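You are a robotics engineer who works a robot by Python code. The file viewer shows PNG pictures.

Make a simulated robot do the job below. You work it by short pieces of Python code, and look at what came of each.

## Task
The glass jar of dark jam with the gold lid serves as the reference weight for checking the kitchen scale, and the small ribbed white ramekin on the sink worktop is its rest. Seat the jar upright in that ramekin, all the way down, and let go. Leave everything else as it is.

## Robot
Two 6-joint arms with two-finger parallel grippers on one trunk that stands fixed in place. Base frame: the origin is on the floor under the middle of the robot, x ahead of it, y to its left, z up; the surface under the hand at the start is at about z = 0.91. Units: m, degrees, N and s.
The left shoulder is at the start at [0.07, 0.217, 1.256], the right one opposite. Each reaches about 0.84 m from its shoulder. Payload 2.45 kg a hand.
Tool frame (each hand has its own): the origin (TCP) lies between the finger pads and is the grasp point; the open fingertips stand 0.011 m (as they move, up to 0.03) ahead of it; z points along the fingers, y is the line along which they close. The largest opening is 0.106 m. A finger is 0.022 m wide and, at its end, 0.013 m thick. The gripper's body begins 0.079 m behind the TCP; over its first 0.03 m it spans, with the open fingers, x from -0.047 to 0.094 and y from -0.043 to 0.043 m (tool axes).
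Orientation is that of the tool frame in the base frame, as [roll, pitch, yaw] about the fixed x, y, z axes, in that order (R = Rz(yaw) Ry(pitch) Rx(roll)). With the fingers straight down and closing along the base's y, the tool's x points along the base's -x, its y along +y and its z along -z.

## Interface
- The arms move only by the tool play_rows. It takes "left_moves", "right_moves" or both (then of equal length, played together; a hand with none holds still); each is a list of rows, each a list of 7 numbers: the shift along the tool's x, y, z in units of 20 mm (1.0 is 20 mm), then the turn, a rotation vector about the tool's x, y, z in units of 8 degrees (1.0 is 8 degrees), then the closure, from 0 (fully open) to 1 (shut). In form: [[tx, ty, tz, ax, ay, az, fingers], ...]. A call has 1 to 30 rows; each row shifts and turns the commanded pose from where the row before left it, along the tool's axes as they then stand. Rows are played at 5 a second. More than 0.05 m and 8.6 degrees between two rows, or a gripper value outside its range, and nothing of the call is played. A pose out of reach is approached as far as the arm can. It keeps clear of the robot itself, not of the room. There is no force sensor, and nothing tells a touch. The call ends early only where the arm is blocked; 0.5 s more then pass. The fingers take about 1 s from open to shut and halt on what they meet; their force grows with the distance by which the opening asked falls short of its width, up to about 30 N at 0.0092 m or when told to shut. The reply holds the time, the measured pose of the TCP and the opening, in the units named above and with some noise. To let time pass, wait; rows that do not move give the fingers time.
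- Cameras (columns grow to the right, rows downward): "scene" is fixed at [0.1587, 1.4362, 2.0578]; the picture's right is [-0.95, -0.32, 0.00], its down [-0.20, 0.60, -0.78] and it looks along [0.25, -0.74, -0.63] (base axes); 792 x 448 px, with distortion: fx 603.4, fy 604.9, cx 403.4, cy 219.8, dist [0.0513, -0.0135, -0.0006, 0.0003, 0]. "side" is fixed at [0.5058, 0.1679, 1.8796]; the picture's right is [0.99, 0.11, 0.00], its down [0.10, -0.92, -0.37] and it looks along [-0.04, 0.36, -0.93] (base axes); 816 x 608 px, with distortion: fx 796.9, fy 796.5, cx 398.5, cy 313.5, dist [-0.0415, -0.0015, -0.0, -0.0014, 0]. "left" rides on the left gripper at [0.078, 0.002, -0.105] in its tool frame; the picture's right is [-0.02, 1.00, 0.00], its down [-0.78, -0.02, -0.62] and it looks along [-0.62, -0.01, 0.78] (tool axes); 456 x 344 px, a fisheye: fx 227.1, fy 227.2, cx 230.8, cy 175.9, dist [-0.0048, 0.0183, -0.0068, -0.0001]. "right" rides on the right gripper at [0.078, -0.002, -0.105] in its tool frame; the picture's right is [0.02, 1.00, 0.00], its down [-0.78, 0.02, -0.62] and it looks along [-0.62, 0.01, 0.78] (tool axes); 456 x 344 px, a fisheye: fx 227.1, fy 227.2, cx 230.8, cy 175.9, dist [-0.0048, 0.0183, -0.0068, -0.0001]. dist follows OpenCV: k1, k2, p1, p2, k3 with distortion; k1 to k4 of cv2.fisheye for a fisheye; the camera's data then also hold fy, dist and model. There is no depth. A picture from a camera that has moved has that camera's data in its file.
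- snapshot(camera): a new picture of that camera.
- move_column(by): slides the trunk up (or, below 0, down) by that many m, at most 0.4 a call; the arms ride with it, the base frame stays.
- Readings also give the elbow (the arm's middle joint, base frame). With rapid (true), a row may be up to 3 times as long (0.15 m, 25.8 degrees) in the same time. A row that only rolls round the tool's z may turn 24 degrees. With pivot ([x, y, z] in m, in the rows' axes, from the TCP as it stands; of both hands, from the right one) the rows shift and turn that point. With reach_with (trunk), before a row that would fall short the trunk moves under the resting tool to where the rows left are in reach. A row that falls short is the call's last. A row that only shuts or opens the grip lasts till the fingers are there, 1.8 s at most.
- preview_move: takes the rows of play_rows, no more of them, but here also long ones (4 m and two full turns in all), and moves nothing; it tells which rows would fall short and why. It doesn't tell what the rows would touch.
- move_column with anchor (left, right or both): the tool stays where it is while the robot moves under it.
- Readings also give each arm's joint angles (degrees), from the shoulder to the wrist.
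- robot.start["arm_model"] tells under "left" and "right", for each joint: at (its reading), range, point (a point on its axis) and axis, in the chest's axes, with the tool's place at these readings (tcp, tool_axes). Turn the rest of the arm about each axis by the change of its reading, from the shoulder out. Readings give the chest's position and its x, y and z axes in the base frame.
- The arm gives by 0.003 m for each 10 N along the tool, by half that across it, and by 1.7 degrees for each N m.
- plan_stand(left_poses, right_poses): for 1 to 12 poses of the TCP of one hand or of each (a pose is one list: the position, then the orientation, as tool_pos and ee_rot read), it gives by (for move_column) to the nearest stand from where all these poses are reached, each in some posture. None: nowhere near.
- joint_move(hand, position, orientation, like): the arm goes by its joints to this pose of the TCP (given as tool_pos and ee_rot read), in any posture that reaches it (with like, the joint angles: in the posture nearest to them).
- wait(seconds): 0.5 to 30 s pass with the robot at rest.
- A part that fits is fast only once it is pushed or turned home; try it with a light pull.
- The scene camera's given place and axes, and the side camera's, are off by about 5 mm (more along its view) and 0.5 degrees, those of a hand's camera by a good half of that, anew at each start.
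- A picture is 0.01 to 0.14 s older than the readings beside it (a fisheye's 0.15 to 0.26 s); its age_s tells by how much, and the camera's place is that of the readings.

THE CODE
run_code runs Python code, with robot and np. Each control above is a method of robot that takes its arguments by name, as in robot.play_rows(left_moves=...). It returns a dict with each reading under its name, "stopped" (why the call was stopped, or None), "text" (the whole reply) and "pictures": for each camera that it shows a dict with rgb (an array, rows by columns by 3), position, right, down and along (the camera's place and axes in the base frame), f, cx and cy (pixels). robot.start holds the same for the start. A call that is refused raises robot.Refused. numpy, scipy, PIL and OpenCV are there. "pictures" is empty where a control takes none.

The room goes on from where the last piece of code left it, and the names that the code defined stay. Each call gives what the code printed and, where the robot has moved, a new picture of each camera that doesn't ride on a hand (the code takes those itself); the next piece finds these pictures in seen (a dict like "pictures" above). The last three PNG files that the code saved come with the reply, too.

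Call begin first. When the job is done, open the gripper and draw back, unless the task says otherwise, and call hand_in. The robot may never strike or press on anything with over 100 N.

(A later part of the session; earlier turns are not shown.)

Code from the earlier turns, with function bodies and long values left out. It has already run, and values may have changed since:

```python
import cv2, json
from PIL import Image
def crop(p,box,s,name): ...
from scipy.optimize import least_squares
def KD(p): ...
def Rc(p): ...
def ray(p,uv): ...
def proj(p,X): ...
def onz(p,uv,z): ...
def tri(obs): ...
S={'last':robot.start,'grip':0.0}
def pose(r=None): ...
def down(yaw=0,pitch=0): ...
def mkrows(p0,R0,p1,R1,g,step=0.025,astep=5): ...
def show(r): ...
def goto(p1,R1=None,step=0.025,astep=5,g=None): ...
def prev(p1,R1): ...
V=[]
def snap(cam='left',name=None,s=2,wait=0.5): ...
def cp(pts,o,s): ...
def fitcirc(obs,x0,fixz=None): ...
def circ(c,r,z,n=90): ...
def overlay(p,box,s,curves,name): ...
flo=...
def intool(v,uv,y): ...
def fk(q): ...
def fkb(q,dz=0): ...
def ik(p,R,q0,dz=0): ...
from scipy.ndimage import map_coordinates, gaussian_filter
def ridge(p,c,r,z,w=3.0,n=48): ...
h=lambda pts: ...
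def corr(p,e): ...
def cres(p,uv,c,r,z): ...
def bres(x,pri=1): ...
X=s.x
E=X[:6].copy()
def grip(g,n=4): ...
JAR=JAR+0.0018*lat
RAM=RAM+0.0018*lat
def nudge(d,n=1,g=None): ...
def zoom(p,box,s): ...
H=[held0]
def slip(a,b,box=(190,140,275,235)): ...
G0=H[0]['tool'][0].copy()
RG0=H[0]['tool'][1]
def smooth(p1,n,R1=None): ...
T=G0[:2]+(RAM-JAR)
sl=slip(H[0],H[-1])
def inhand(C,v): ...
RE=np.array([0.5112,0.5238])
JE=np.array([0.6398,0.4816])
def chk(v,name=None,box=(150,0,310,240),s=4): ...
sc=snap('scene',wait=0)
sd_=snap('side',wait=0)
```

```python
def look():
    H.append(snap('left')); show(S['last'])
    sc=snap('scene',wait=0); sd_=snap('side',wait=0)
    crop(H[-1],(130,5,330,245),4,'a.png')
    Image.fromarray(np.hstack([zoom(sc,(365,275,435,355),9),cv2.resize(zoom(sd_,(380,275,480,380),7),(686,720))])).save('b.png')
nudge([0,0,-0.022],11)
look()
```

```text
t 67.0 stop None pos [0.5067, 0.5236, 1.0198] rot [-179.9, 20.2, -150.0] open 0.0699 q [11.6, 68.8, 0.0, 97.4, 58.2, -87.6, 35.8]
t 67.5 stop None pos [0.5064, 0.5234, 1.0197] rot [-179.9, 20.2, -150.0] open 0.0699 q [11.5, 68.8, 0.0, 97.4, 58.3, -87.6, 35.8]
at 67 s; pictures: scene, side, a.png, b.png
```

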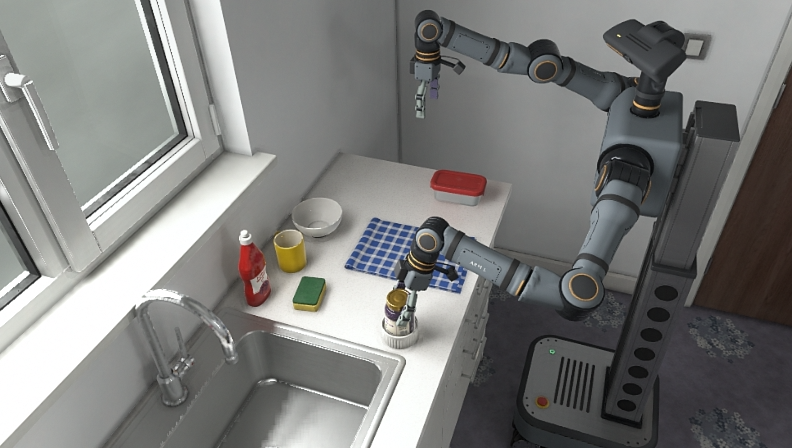

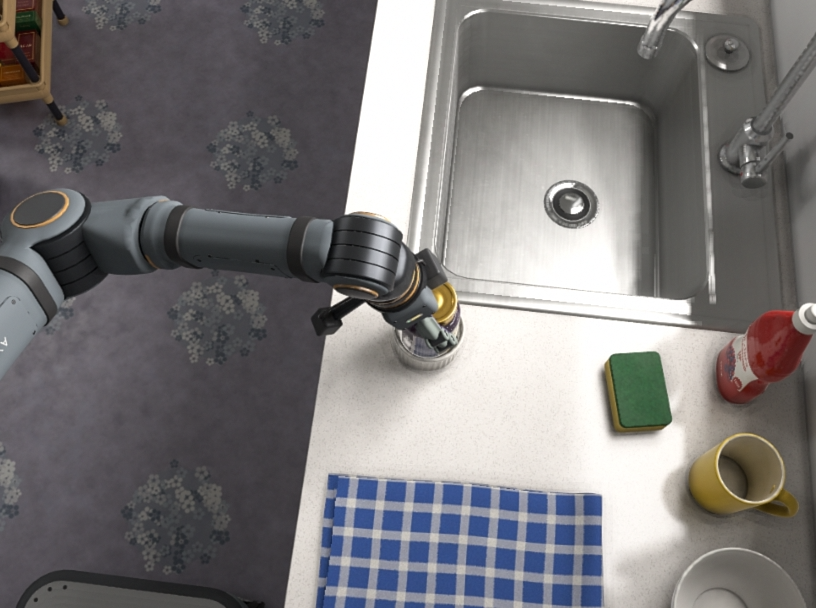

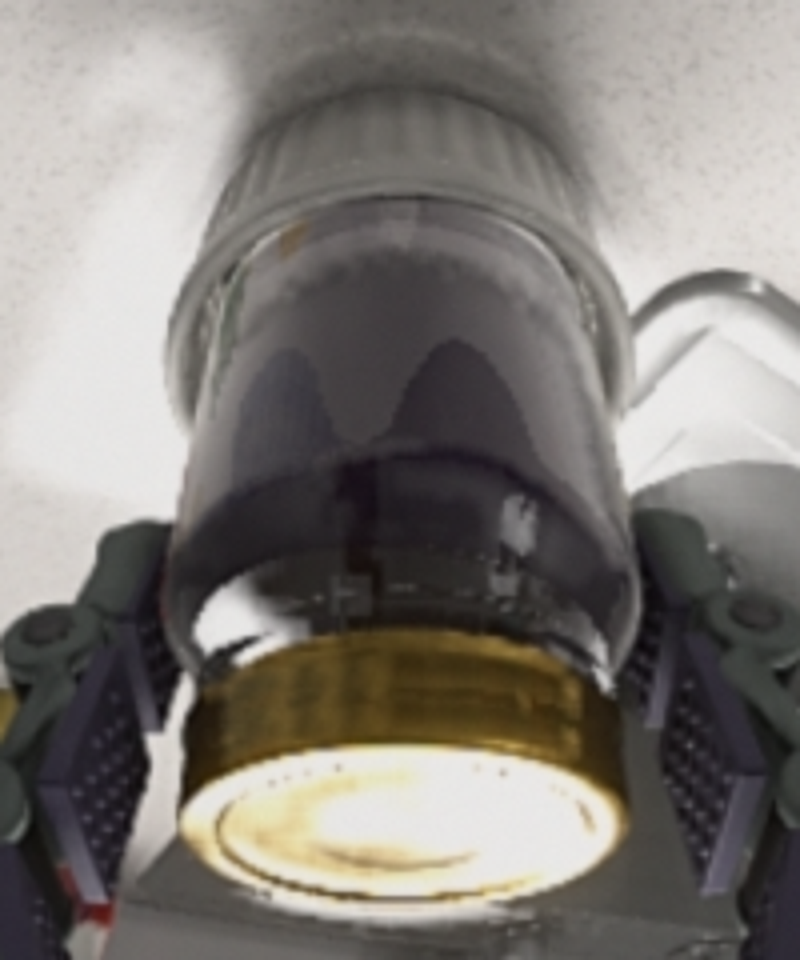

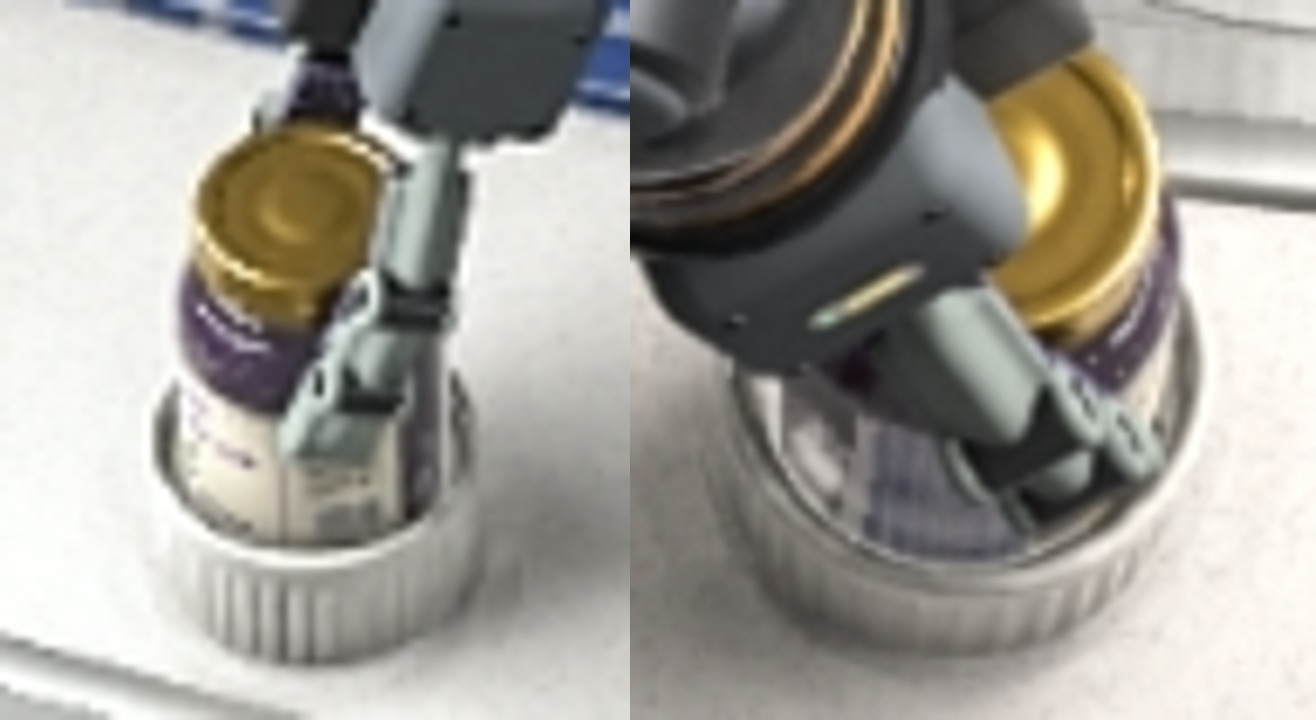

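```python
nudge([0,0,-0.018],9)
ref=snap('left'); show(S['last']); z0=pose()[0][2]
def shift(a,b,bx):
    A=cv2.cvtColor(a['rgb'],cv2.COLOR_RGB2GRAY).astype(np.float32);B=cv2.cvtColor(b['rgb'],cv2.COLOR_RGB2GRAY).astype(np.float32)
    m=np.zeros(A.shape,np.uint8);m[bx[1]:bx[3],bx[0]:bx[2]]=1;W=np.eye(2,3,dtype=np.float32)
    try: return np.round(cv2.findTransformECC(A,B,W,cv2.MOTION_TRANSLATION,(3,100,1e-5),m,3)[1][:,2],2)
    except Exception: return np.array([np.nan,np.nan])
D=[ref]
for i in range(6):
    nudge([0,0,-0.002],2); v=snap('left'); D.append(v)
    sl=shift(ref,v,(195,155,265,205)); rm=shift(ref,v,(205,25,255,66)); z=pose()[0][2]
    print(i,'cmd',round(z0-0.002*(i+1),4),'z',z,'lid',sl,'ramekin',rm)
    if abs(sl[1])>0.8 or z-(z0-0.002*(i+1))>0.002: break
look()
```

```text
t 69.5 stop None pos [0.5055, 0.5233, 1.0019] rot [-179.8, 20.2, -150.0] open 0.0699 q [9.6, 67.8, 0.0, 97.0, 57.2, -85.5, 35.8]
t 70.0 stop None pos [0.5053, 0.5232, 1.0018] rot [-179.8, 20.2, -150.0] open 0.0699 q [9.6, 67.8, 0.0, 97.0, 57.1, -85.5, 35.8]
t 70.7 stop None pos [0.5072, 0.5245, 0.9991] rot [-179.9, 20.2, -150.0] open 0.0699 q [9.3, 67.8, 0.0, 96.9, 57.0, -85.2, 35.8]
0 cmd 0.9998 z 0.9987 lid [-0.04  0.01] ramekin [-0.89  1.67]
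t 72.3 stop None pos [0.5051, 0.5226, 0.9986] rot [-179.9, 20.2, -150.0] open 0.0699 q [9.3, 67.4, 0.0, 96.8, 56.6, -85.2, 35.7]
1 cmd 0.9978 z 0.9986 lid [-0.05  0.01] ramekin [-0.63  1.66]
t 73.7 stop None pos [0.5051, 0.5225, 0.9986] rot [-179.9, 20.2, -150.0] open 0.0699 q [9.3, 67.4, 0.0, 96.7, 56.6, -85.0, 35.6]
2 cmd 0.9958 z 0.9986 lid [ 0.13 -0.06] ramekin [-0.62  1.65]
t 74.7 stop None pos [0.505, 0.5225, 0.9986] rot [-179.9, 20.3, -150.0] open 0.0699 q [9.1, 67.6, 0.0, 96.8, 56.8, -84.9, 35.7]
at 75 s; pictures: scene, side, a.png, b.png
```

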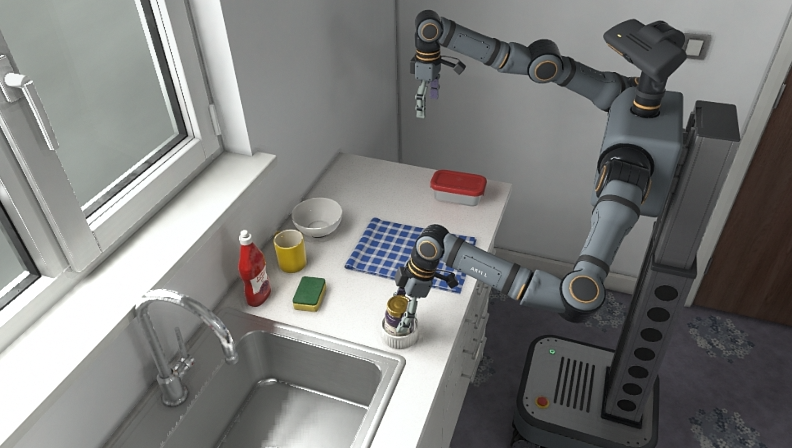

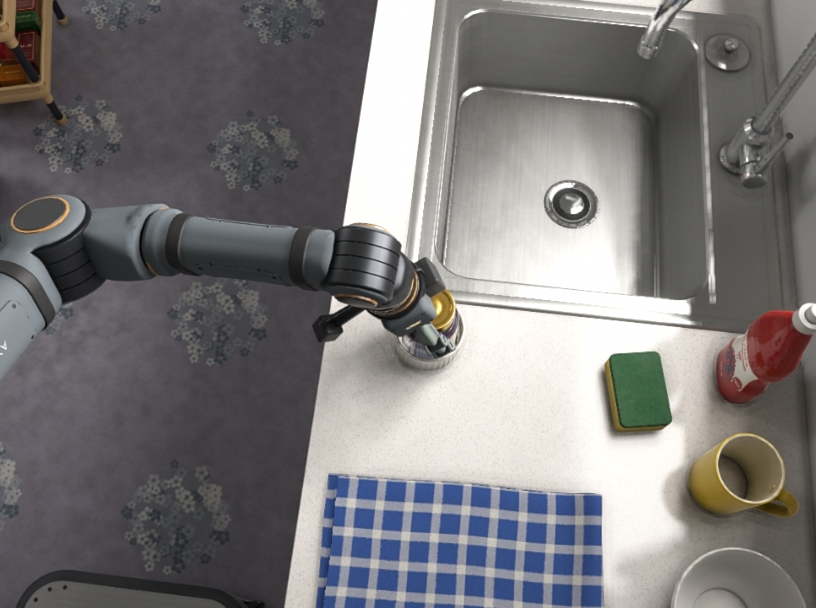

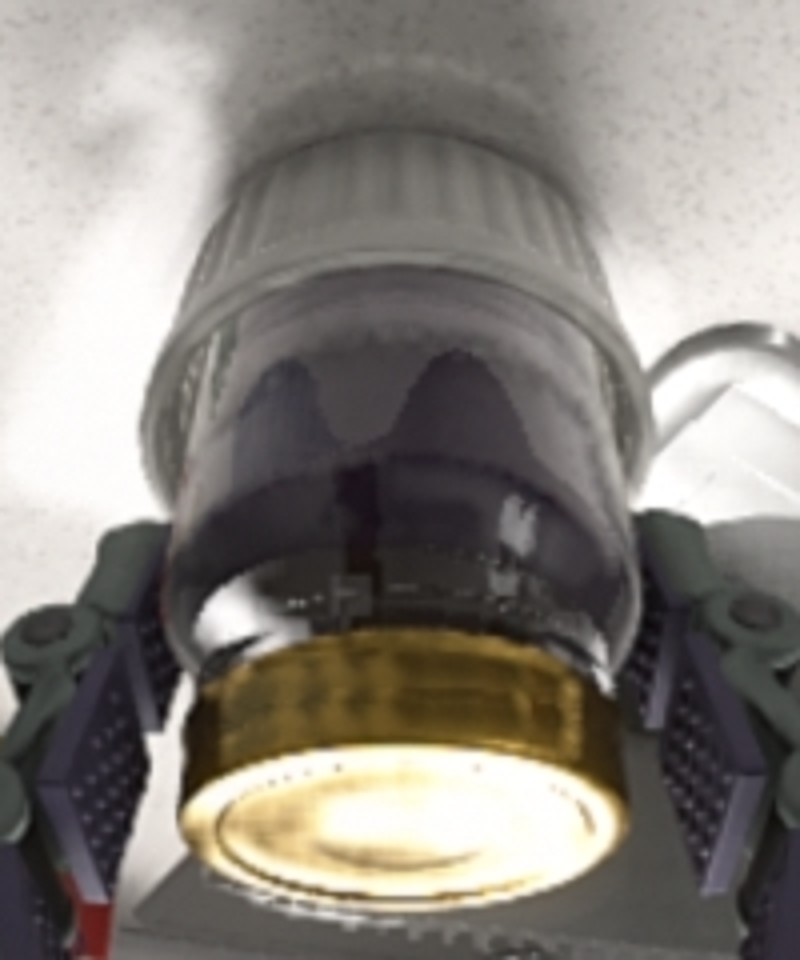

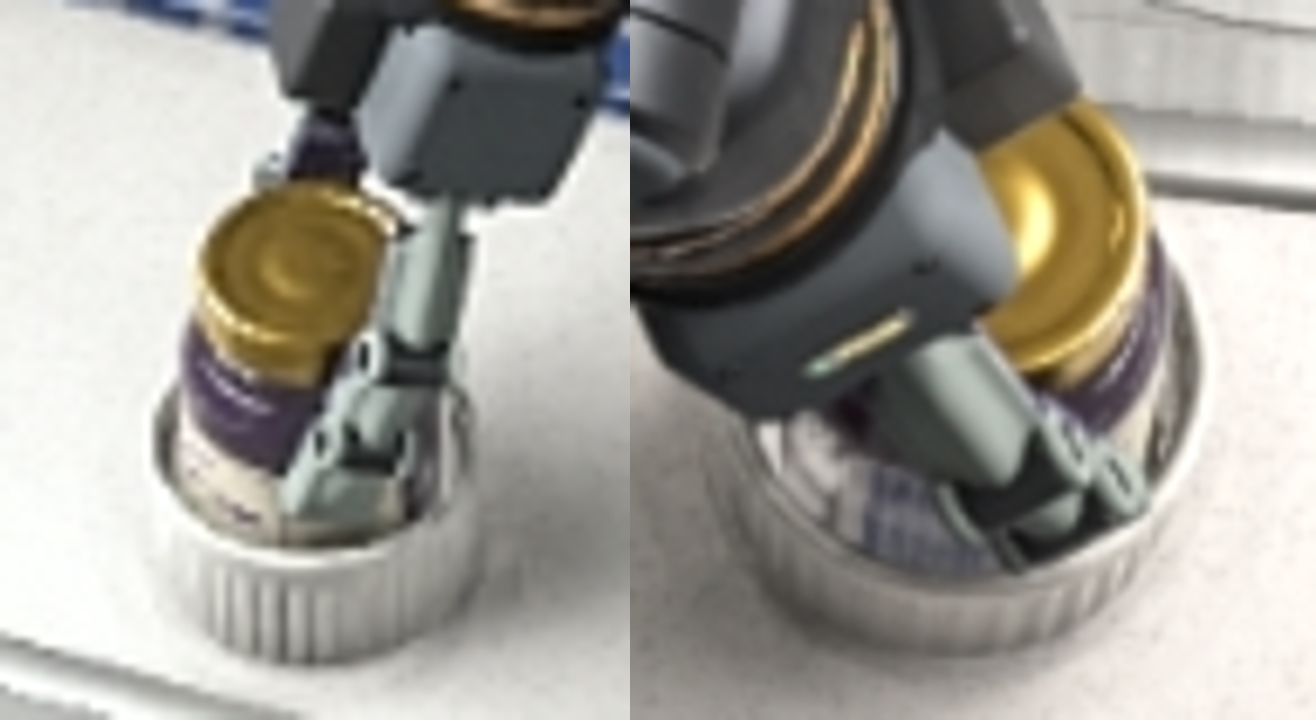

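```python
nudge([0,0,0.0015],2)
b4=snap('left'); show(S['last'])
r=robot.play_rows(left_moves=[[0,0,0,0,0,0,g] for g in (0.42,0.38,0.35,0.32,0.28,0.24,0.2,0.2)]);S['grip']=0.2;S['last']=r;show(r)
look()
print('lid',shift(b4,H[-1],(195,155,265,205)),'ramekin',shift(b4,H[-1],(205,25,255,66)))
```

```text
t 75.1 stop None pos [0.5049, 0.5225, 0.9986] rot [-179.9, 20.3, -150.0] open 0.0699 q [9.1, 67.6, 0.0, 96.8, 56.8, -84.9, 35.7]
t 75.6 stop None pos [0.5049, 0.5224, 0.9986] rot [-179.9, 20.3, -150.0] open 0.0699 q [9.1, 67.6, 0.0, 96.8, 56.8, -84.9, 35.7]
t 78.2 stop None pos [0.5064, 0.5237, 0.9972] rot [179.8, 20.0, -150.0] open 0.0845 q [10.2, 66.3, 0.0, 96.3, 55.7, -86.2, 34.9]
t 78.7 stop None pos [0.5064, 0.5236, 0.9973] rot [179.9, 20.0, -150.0] open 0.0845 q [10.2, 66.3, 0.0, 96.3, 55.6, -86.2, 34.9]
lid [0.32 1.33] ramekin [-0.64  0.74]
at 79 s; pictures: scene, side, a.png, b.png
```

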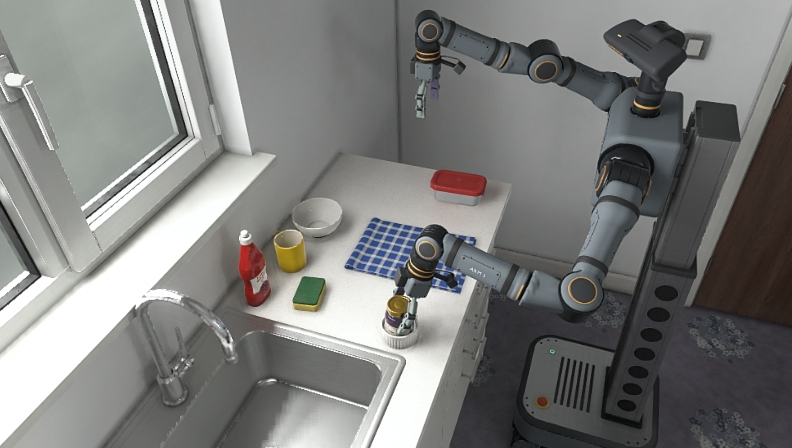

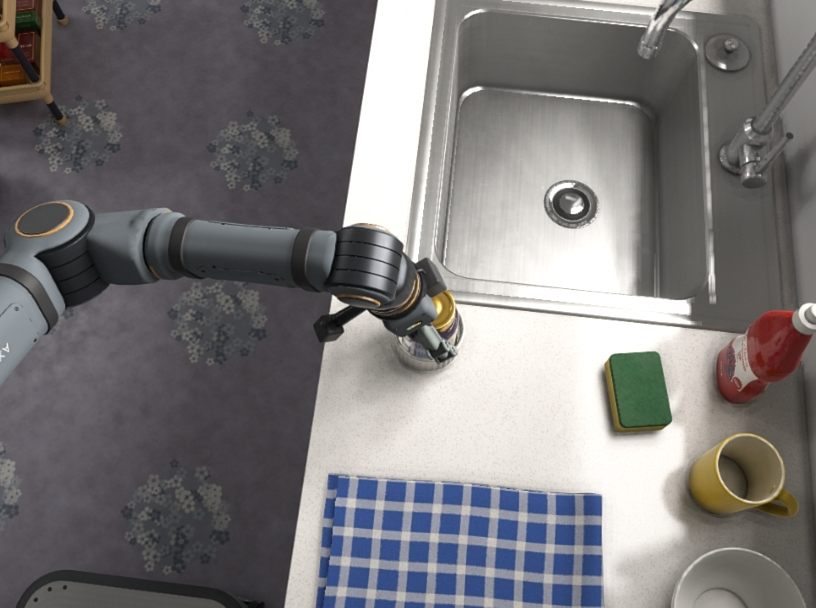

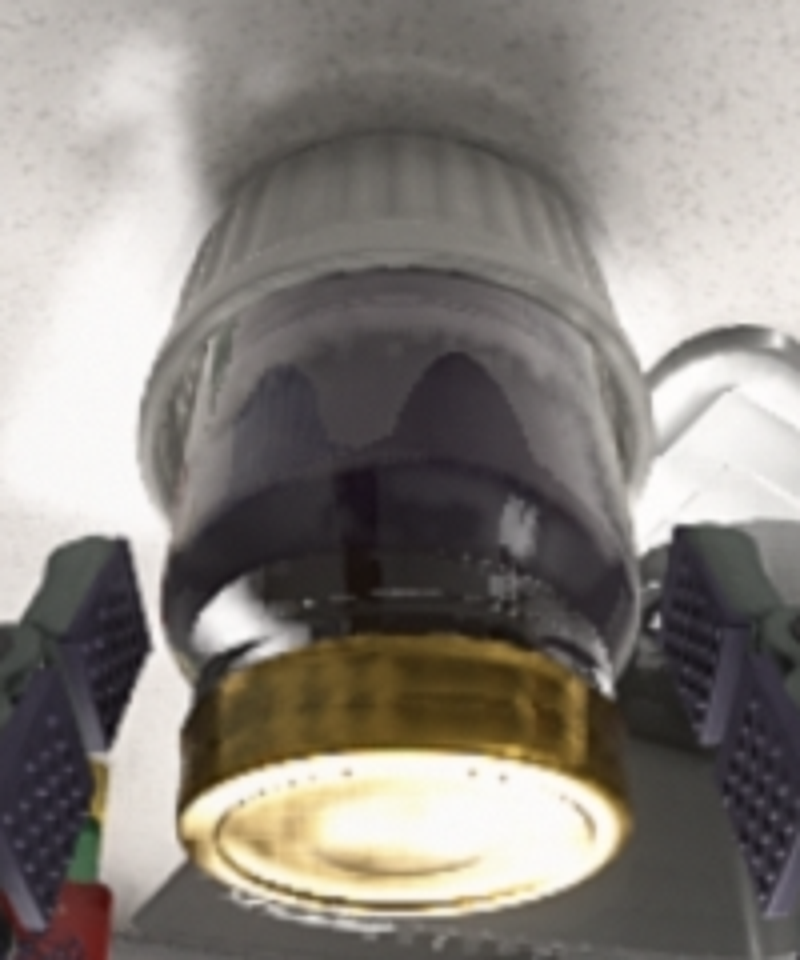

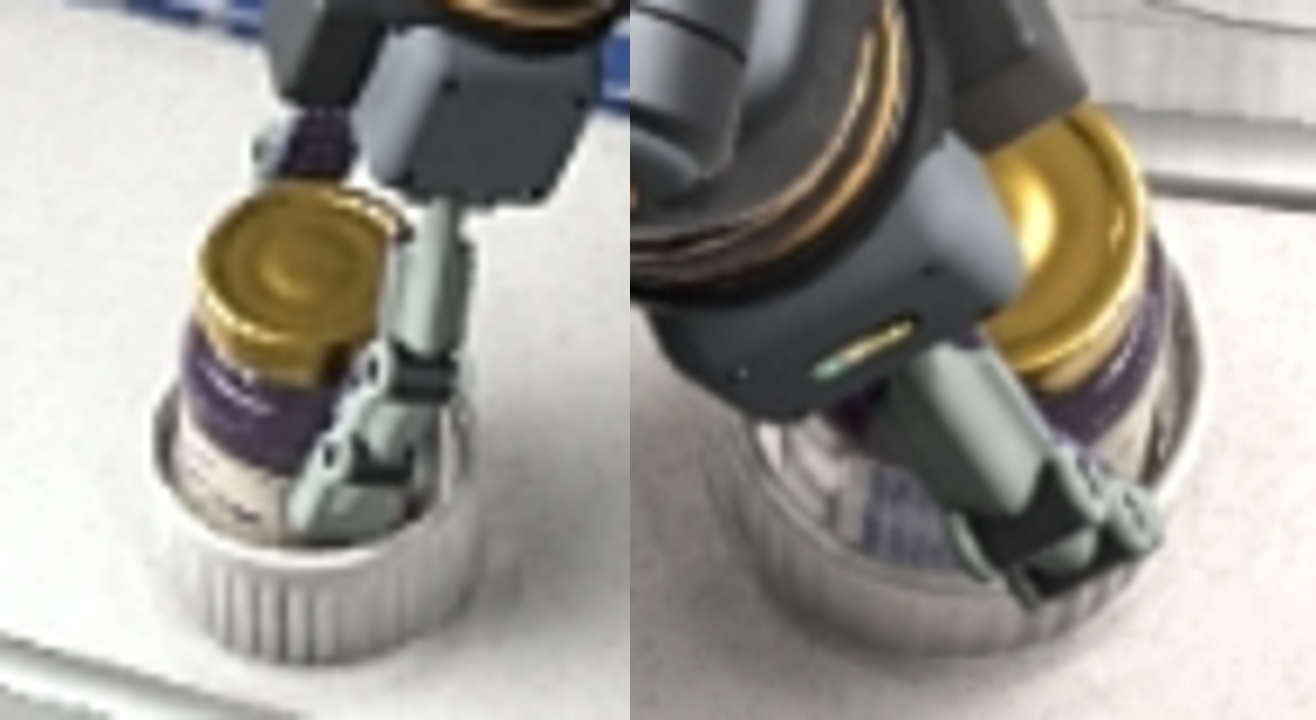

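```python
grip(0.0,3)
nudge([-0.008,-0.005,0.06],6)
F1=snap('left'); show(S['last'])
prev([0.52,0.47,1.08],down(35,-18))
goto([0.52,0.47,1.08],down(35,-18),step=0.015); F2=snap('left')
Image.fromarray(np.hstack([zoom(F1,(140,0,320,220),3),zoom(F2,(200,0,380,220),3)])).save('a.png')
prev([0.50,0.40,1.10],down(45,-18))
```

```text
t 79.9 stop None pos [0.5065, 0.5231, 0.9969] rot [179.8, 20.2, -150.1] open 0.1061 q [9.5, 66.8, 0.0, 96.7, 56.0, -85.5, 35.4]
t 81.7 stop None pos [0.4996, 0.5171, 1.0545] rot [179.8, 20.2, -150.1] open 0.1061 q [13.1, 73.4, 0.0, 99.8, 62.9, -89.7, 37.9]
t 82.2 stop None pos [0.4998, 0.5172, 1.0545] rot [179.8, 20.2, -150.1] open 0.1061 q [13.1, 73.4, 0.0, 99.7, 62.8, -89.8, 37.8]
every row is in reach
t 83.7 stop None pos [0.5181, 0.4718, 1.0838] rot [-179.9, 17.9, -145.1] open 0.1061 q [30.5, 52.4, 0.0, 100.0, 44.2, -112.5, 38.1]
left hand would fall short: row 1, 2 (row 1: joint 5 at its end (1 is at the shoulder); short by 0.02 m and 3.0 degrees; another posture of the arm reaches the last pose; with reach_with the robot looks for a place from which the rows are in reach)
at 84 s; pictures: scene, side, a.png
```

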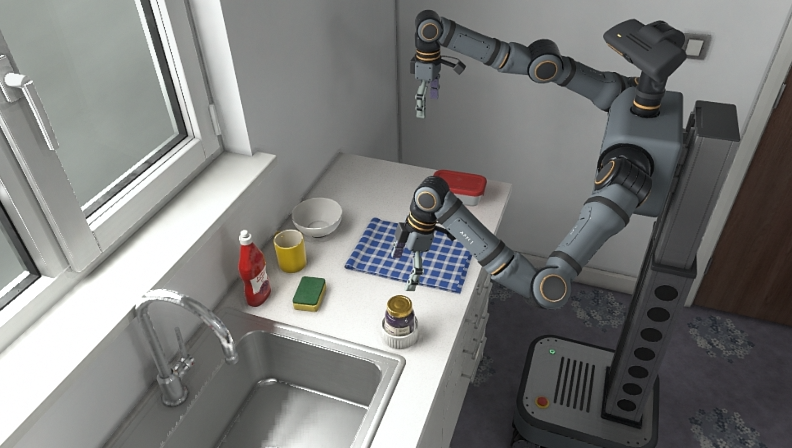

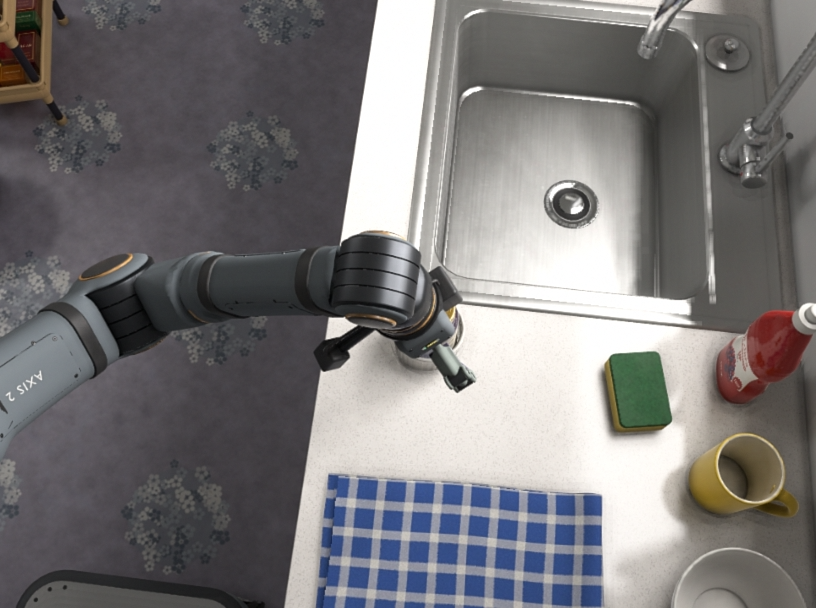

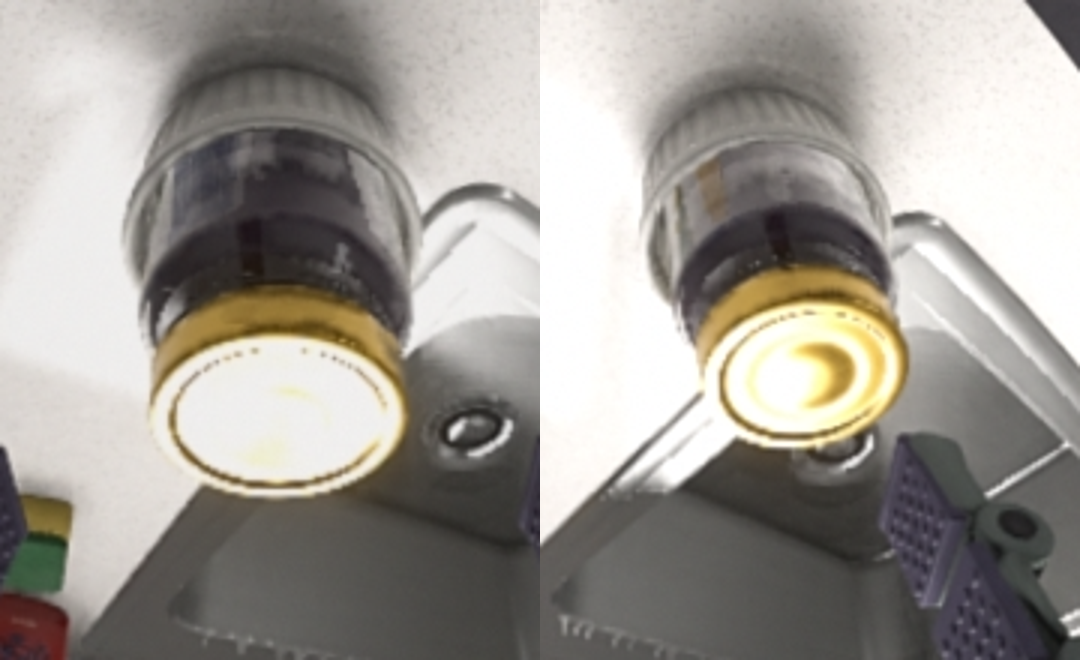

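```python
r=robot.move_column(by=0.12); S['last']=r; show(r)
goto(pose()[0]+np.array([0.01,-0.10,0.0]),down(35,-28),step=0.02)
S['last']=robot.wait(seconds=2)
sc=snap('scene',wait=0); sd_=snap('side',wait=0)
Image.fromarray(np.hstack([zoom(sc,(365,275,435,355),9),cv2.resize(zoom(sd_,(380,275,480,380),7),(686,720))])).save('b.png')
W=[corr(v,E) for v in V[:8]]
FO=[(1,flo[0][1]),(2,flo[1][1]),(0,flo[2][1]),(3,h([(525,163),(490,156),(565,152)])),(5,h([(455,171),(415,162),(495,162)])),(6,h([(453,236),(405,227),(500,227)])),(7,h([(670,74),(635,62),(715,60),(745,20)]))]
s2=least_squares(lambda x:np.concatenate([cres(W[i],u,x[:2],x[2],x[3]) for i,u in FO]),[0.511,0.524,0.038,0.92],x_scale=0.001);print('floor edge x,y,r,z',s2.x,np.std(s2.fun))
# worktop height from its speckle between two views
def ortho(p,z,x0,x1,y0,y1):
    xs,ys=np.meshgrid(np.arange(x0,x1,0.0007),np.arange(y0,y1,0.0007)); uv=proj(p,np.c_[xs.ravel(),ys.ravel(),np.full(xs.size,z)])
    g=map_coordinates(p['rgb'].astype(float).mean(2),[uv[:,1],uv[:,0]],order=1).reshape(xs.shape); g=gaussian_filter(g,0.8)-gaussian_filter(g,4); return g/g.std()
for a,b in((2,6),(2,5),(5,6),(1,2)):
    zs=np.arange(0.9,0.925,0.0005); c_=[(ortho(W[a],z,.46,.52,.42,.46)*ortho(W[b],z,.46,.52,.42,.46)).mean() for z in zs]; print(a,b,zs[np.argmax(c_)],round(max(c_),2))
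LF=[(corr(F1,E),cp([(278,332),(150,415),(278,497),(408,410)],(140,0),3)),(corr(F2,E),cp([(815-540,298),(700-540,385),(795-540,449),(910-540,365)],(200,0),3))]
s3=least_squares(lambda x:np.concatenate([cres(p_,u,x[:2],X[12],x[2]) for p_,u in LF]),[0.511,0.524,1.03],x_scale=0.001);print('lid now',s3.x,np.std(s3.fun),'before z',X[13],'ramekin',X[6:8])
```

```text
t 86.2 stop None pos [0.5172, 0.471, 1.2043] rot [-179.9, 17.9, -145.1] open 0.1061 q [30.4, 52.3, 0.0, 100.0, 44.1, -112.5, 38.1]
t 87.5 stop None pos [0.5209, 0.413, 1.2033] rot [-179.7, 24.0, -144.9] open 0.1061 q [28.3, 43.0, 0.0, 110.7, 32.7, -115.5, 42.0]
floor edge x,y,r,z [0.5094 0.5231 0.0379 0.923 ] 0.613762506755241
2 6 0.9174999999999981 0.04
2 5 0.9209999999999977 0.07
5 6 0.9 0.0
1 2 0.9139999999999985 0.87
lid now [0.51   0.5239 1.0305] 0.46060466294858393 before z 1.0200844276924108 ramekin [0.5112 0.5238]
at 89 s; pictures: scene, side, b.png
```

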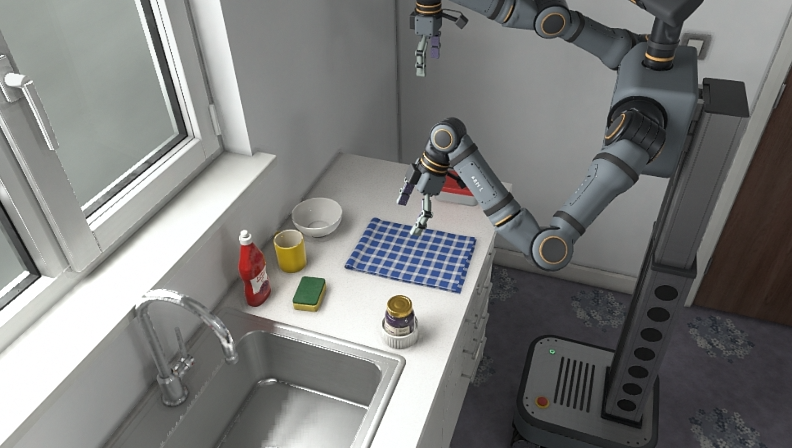

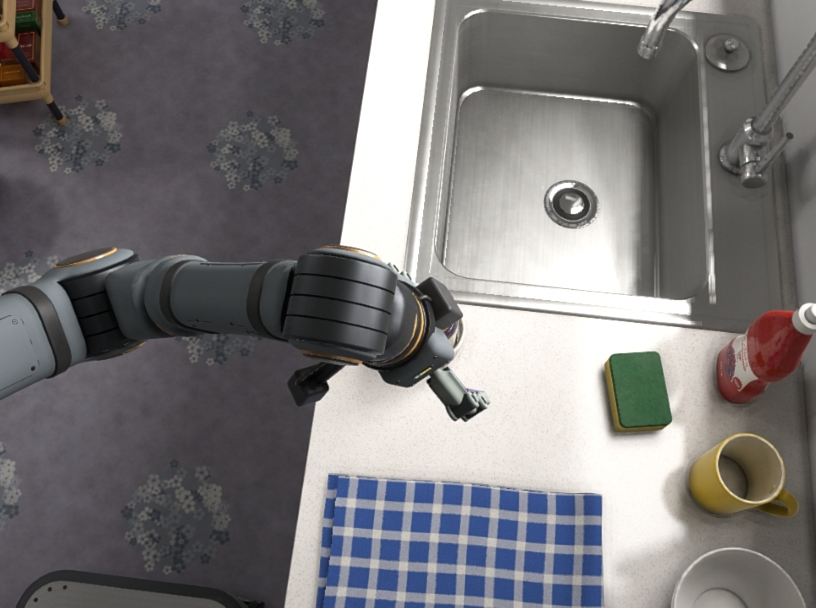

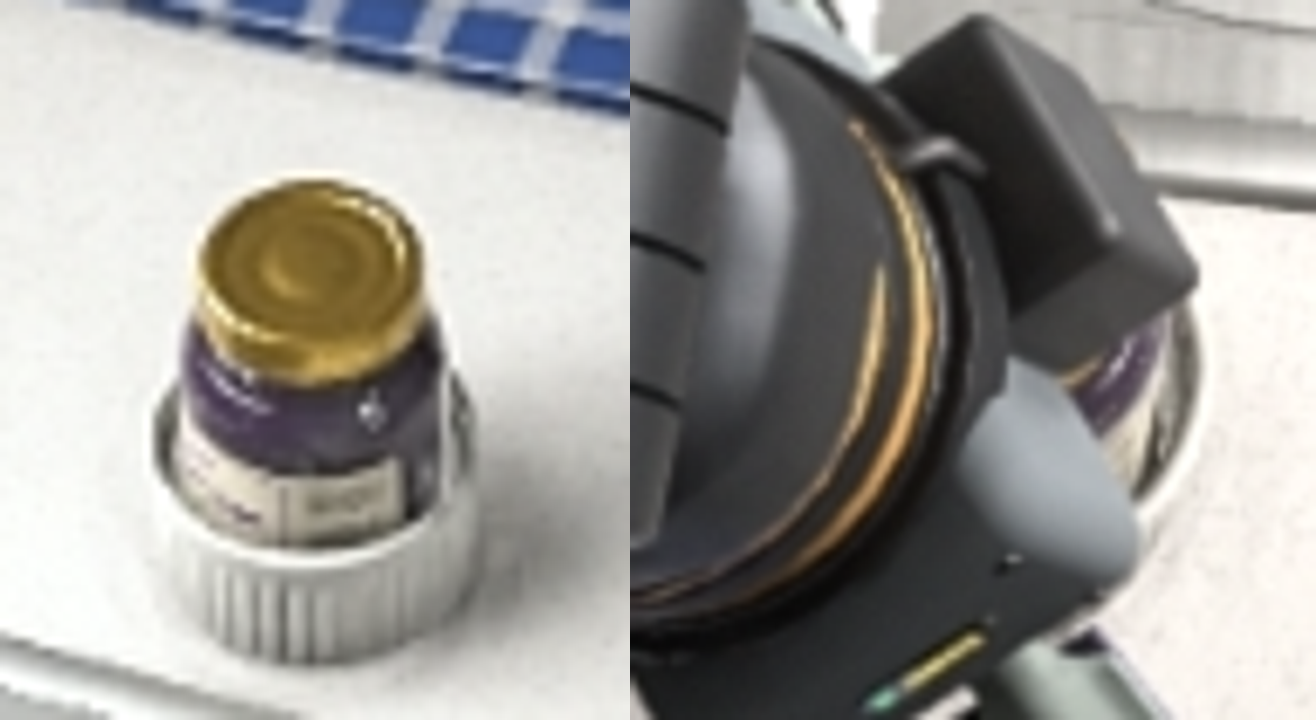

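Request:
hand_in()

```text
Handed in.
```

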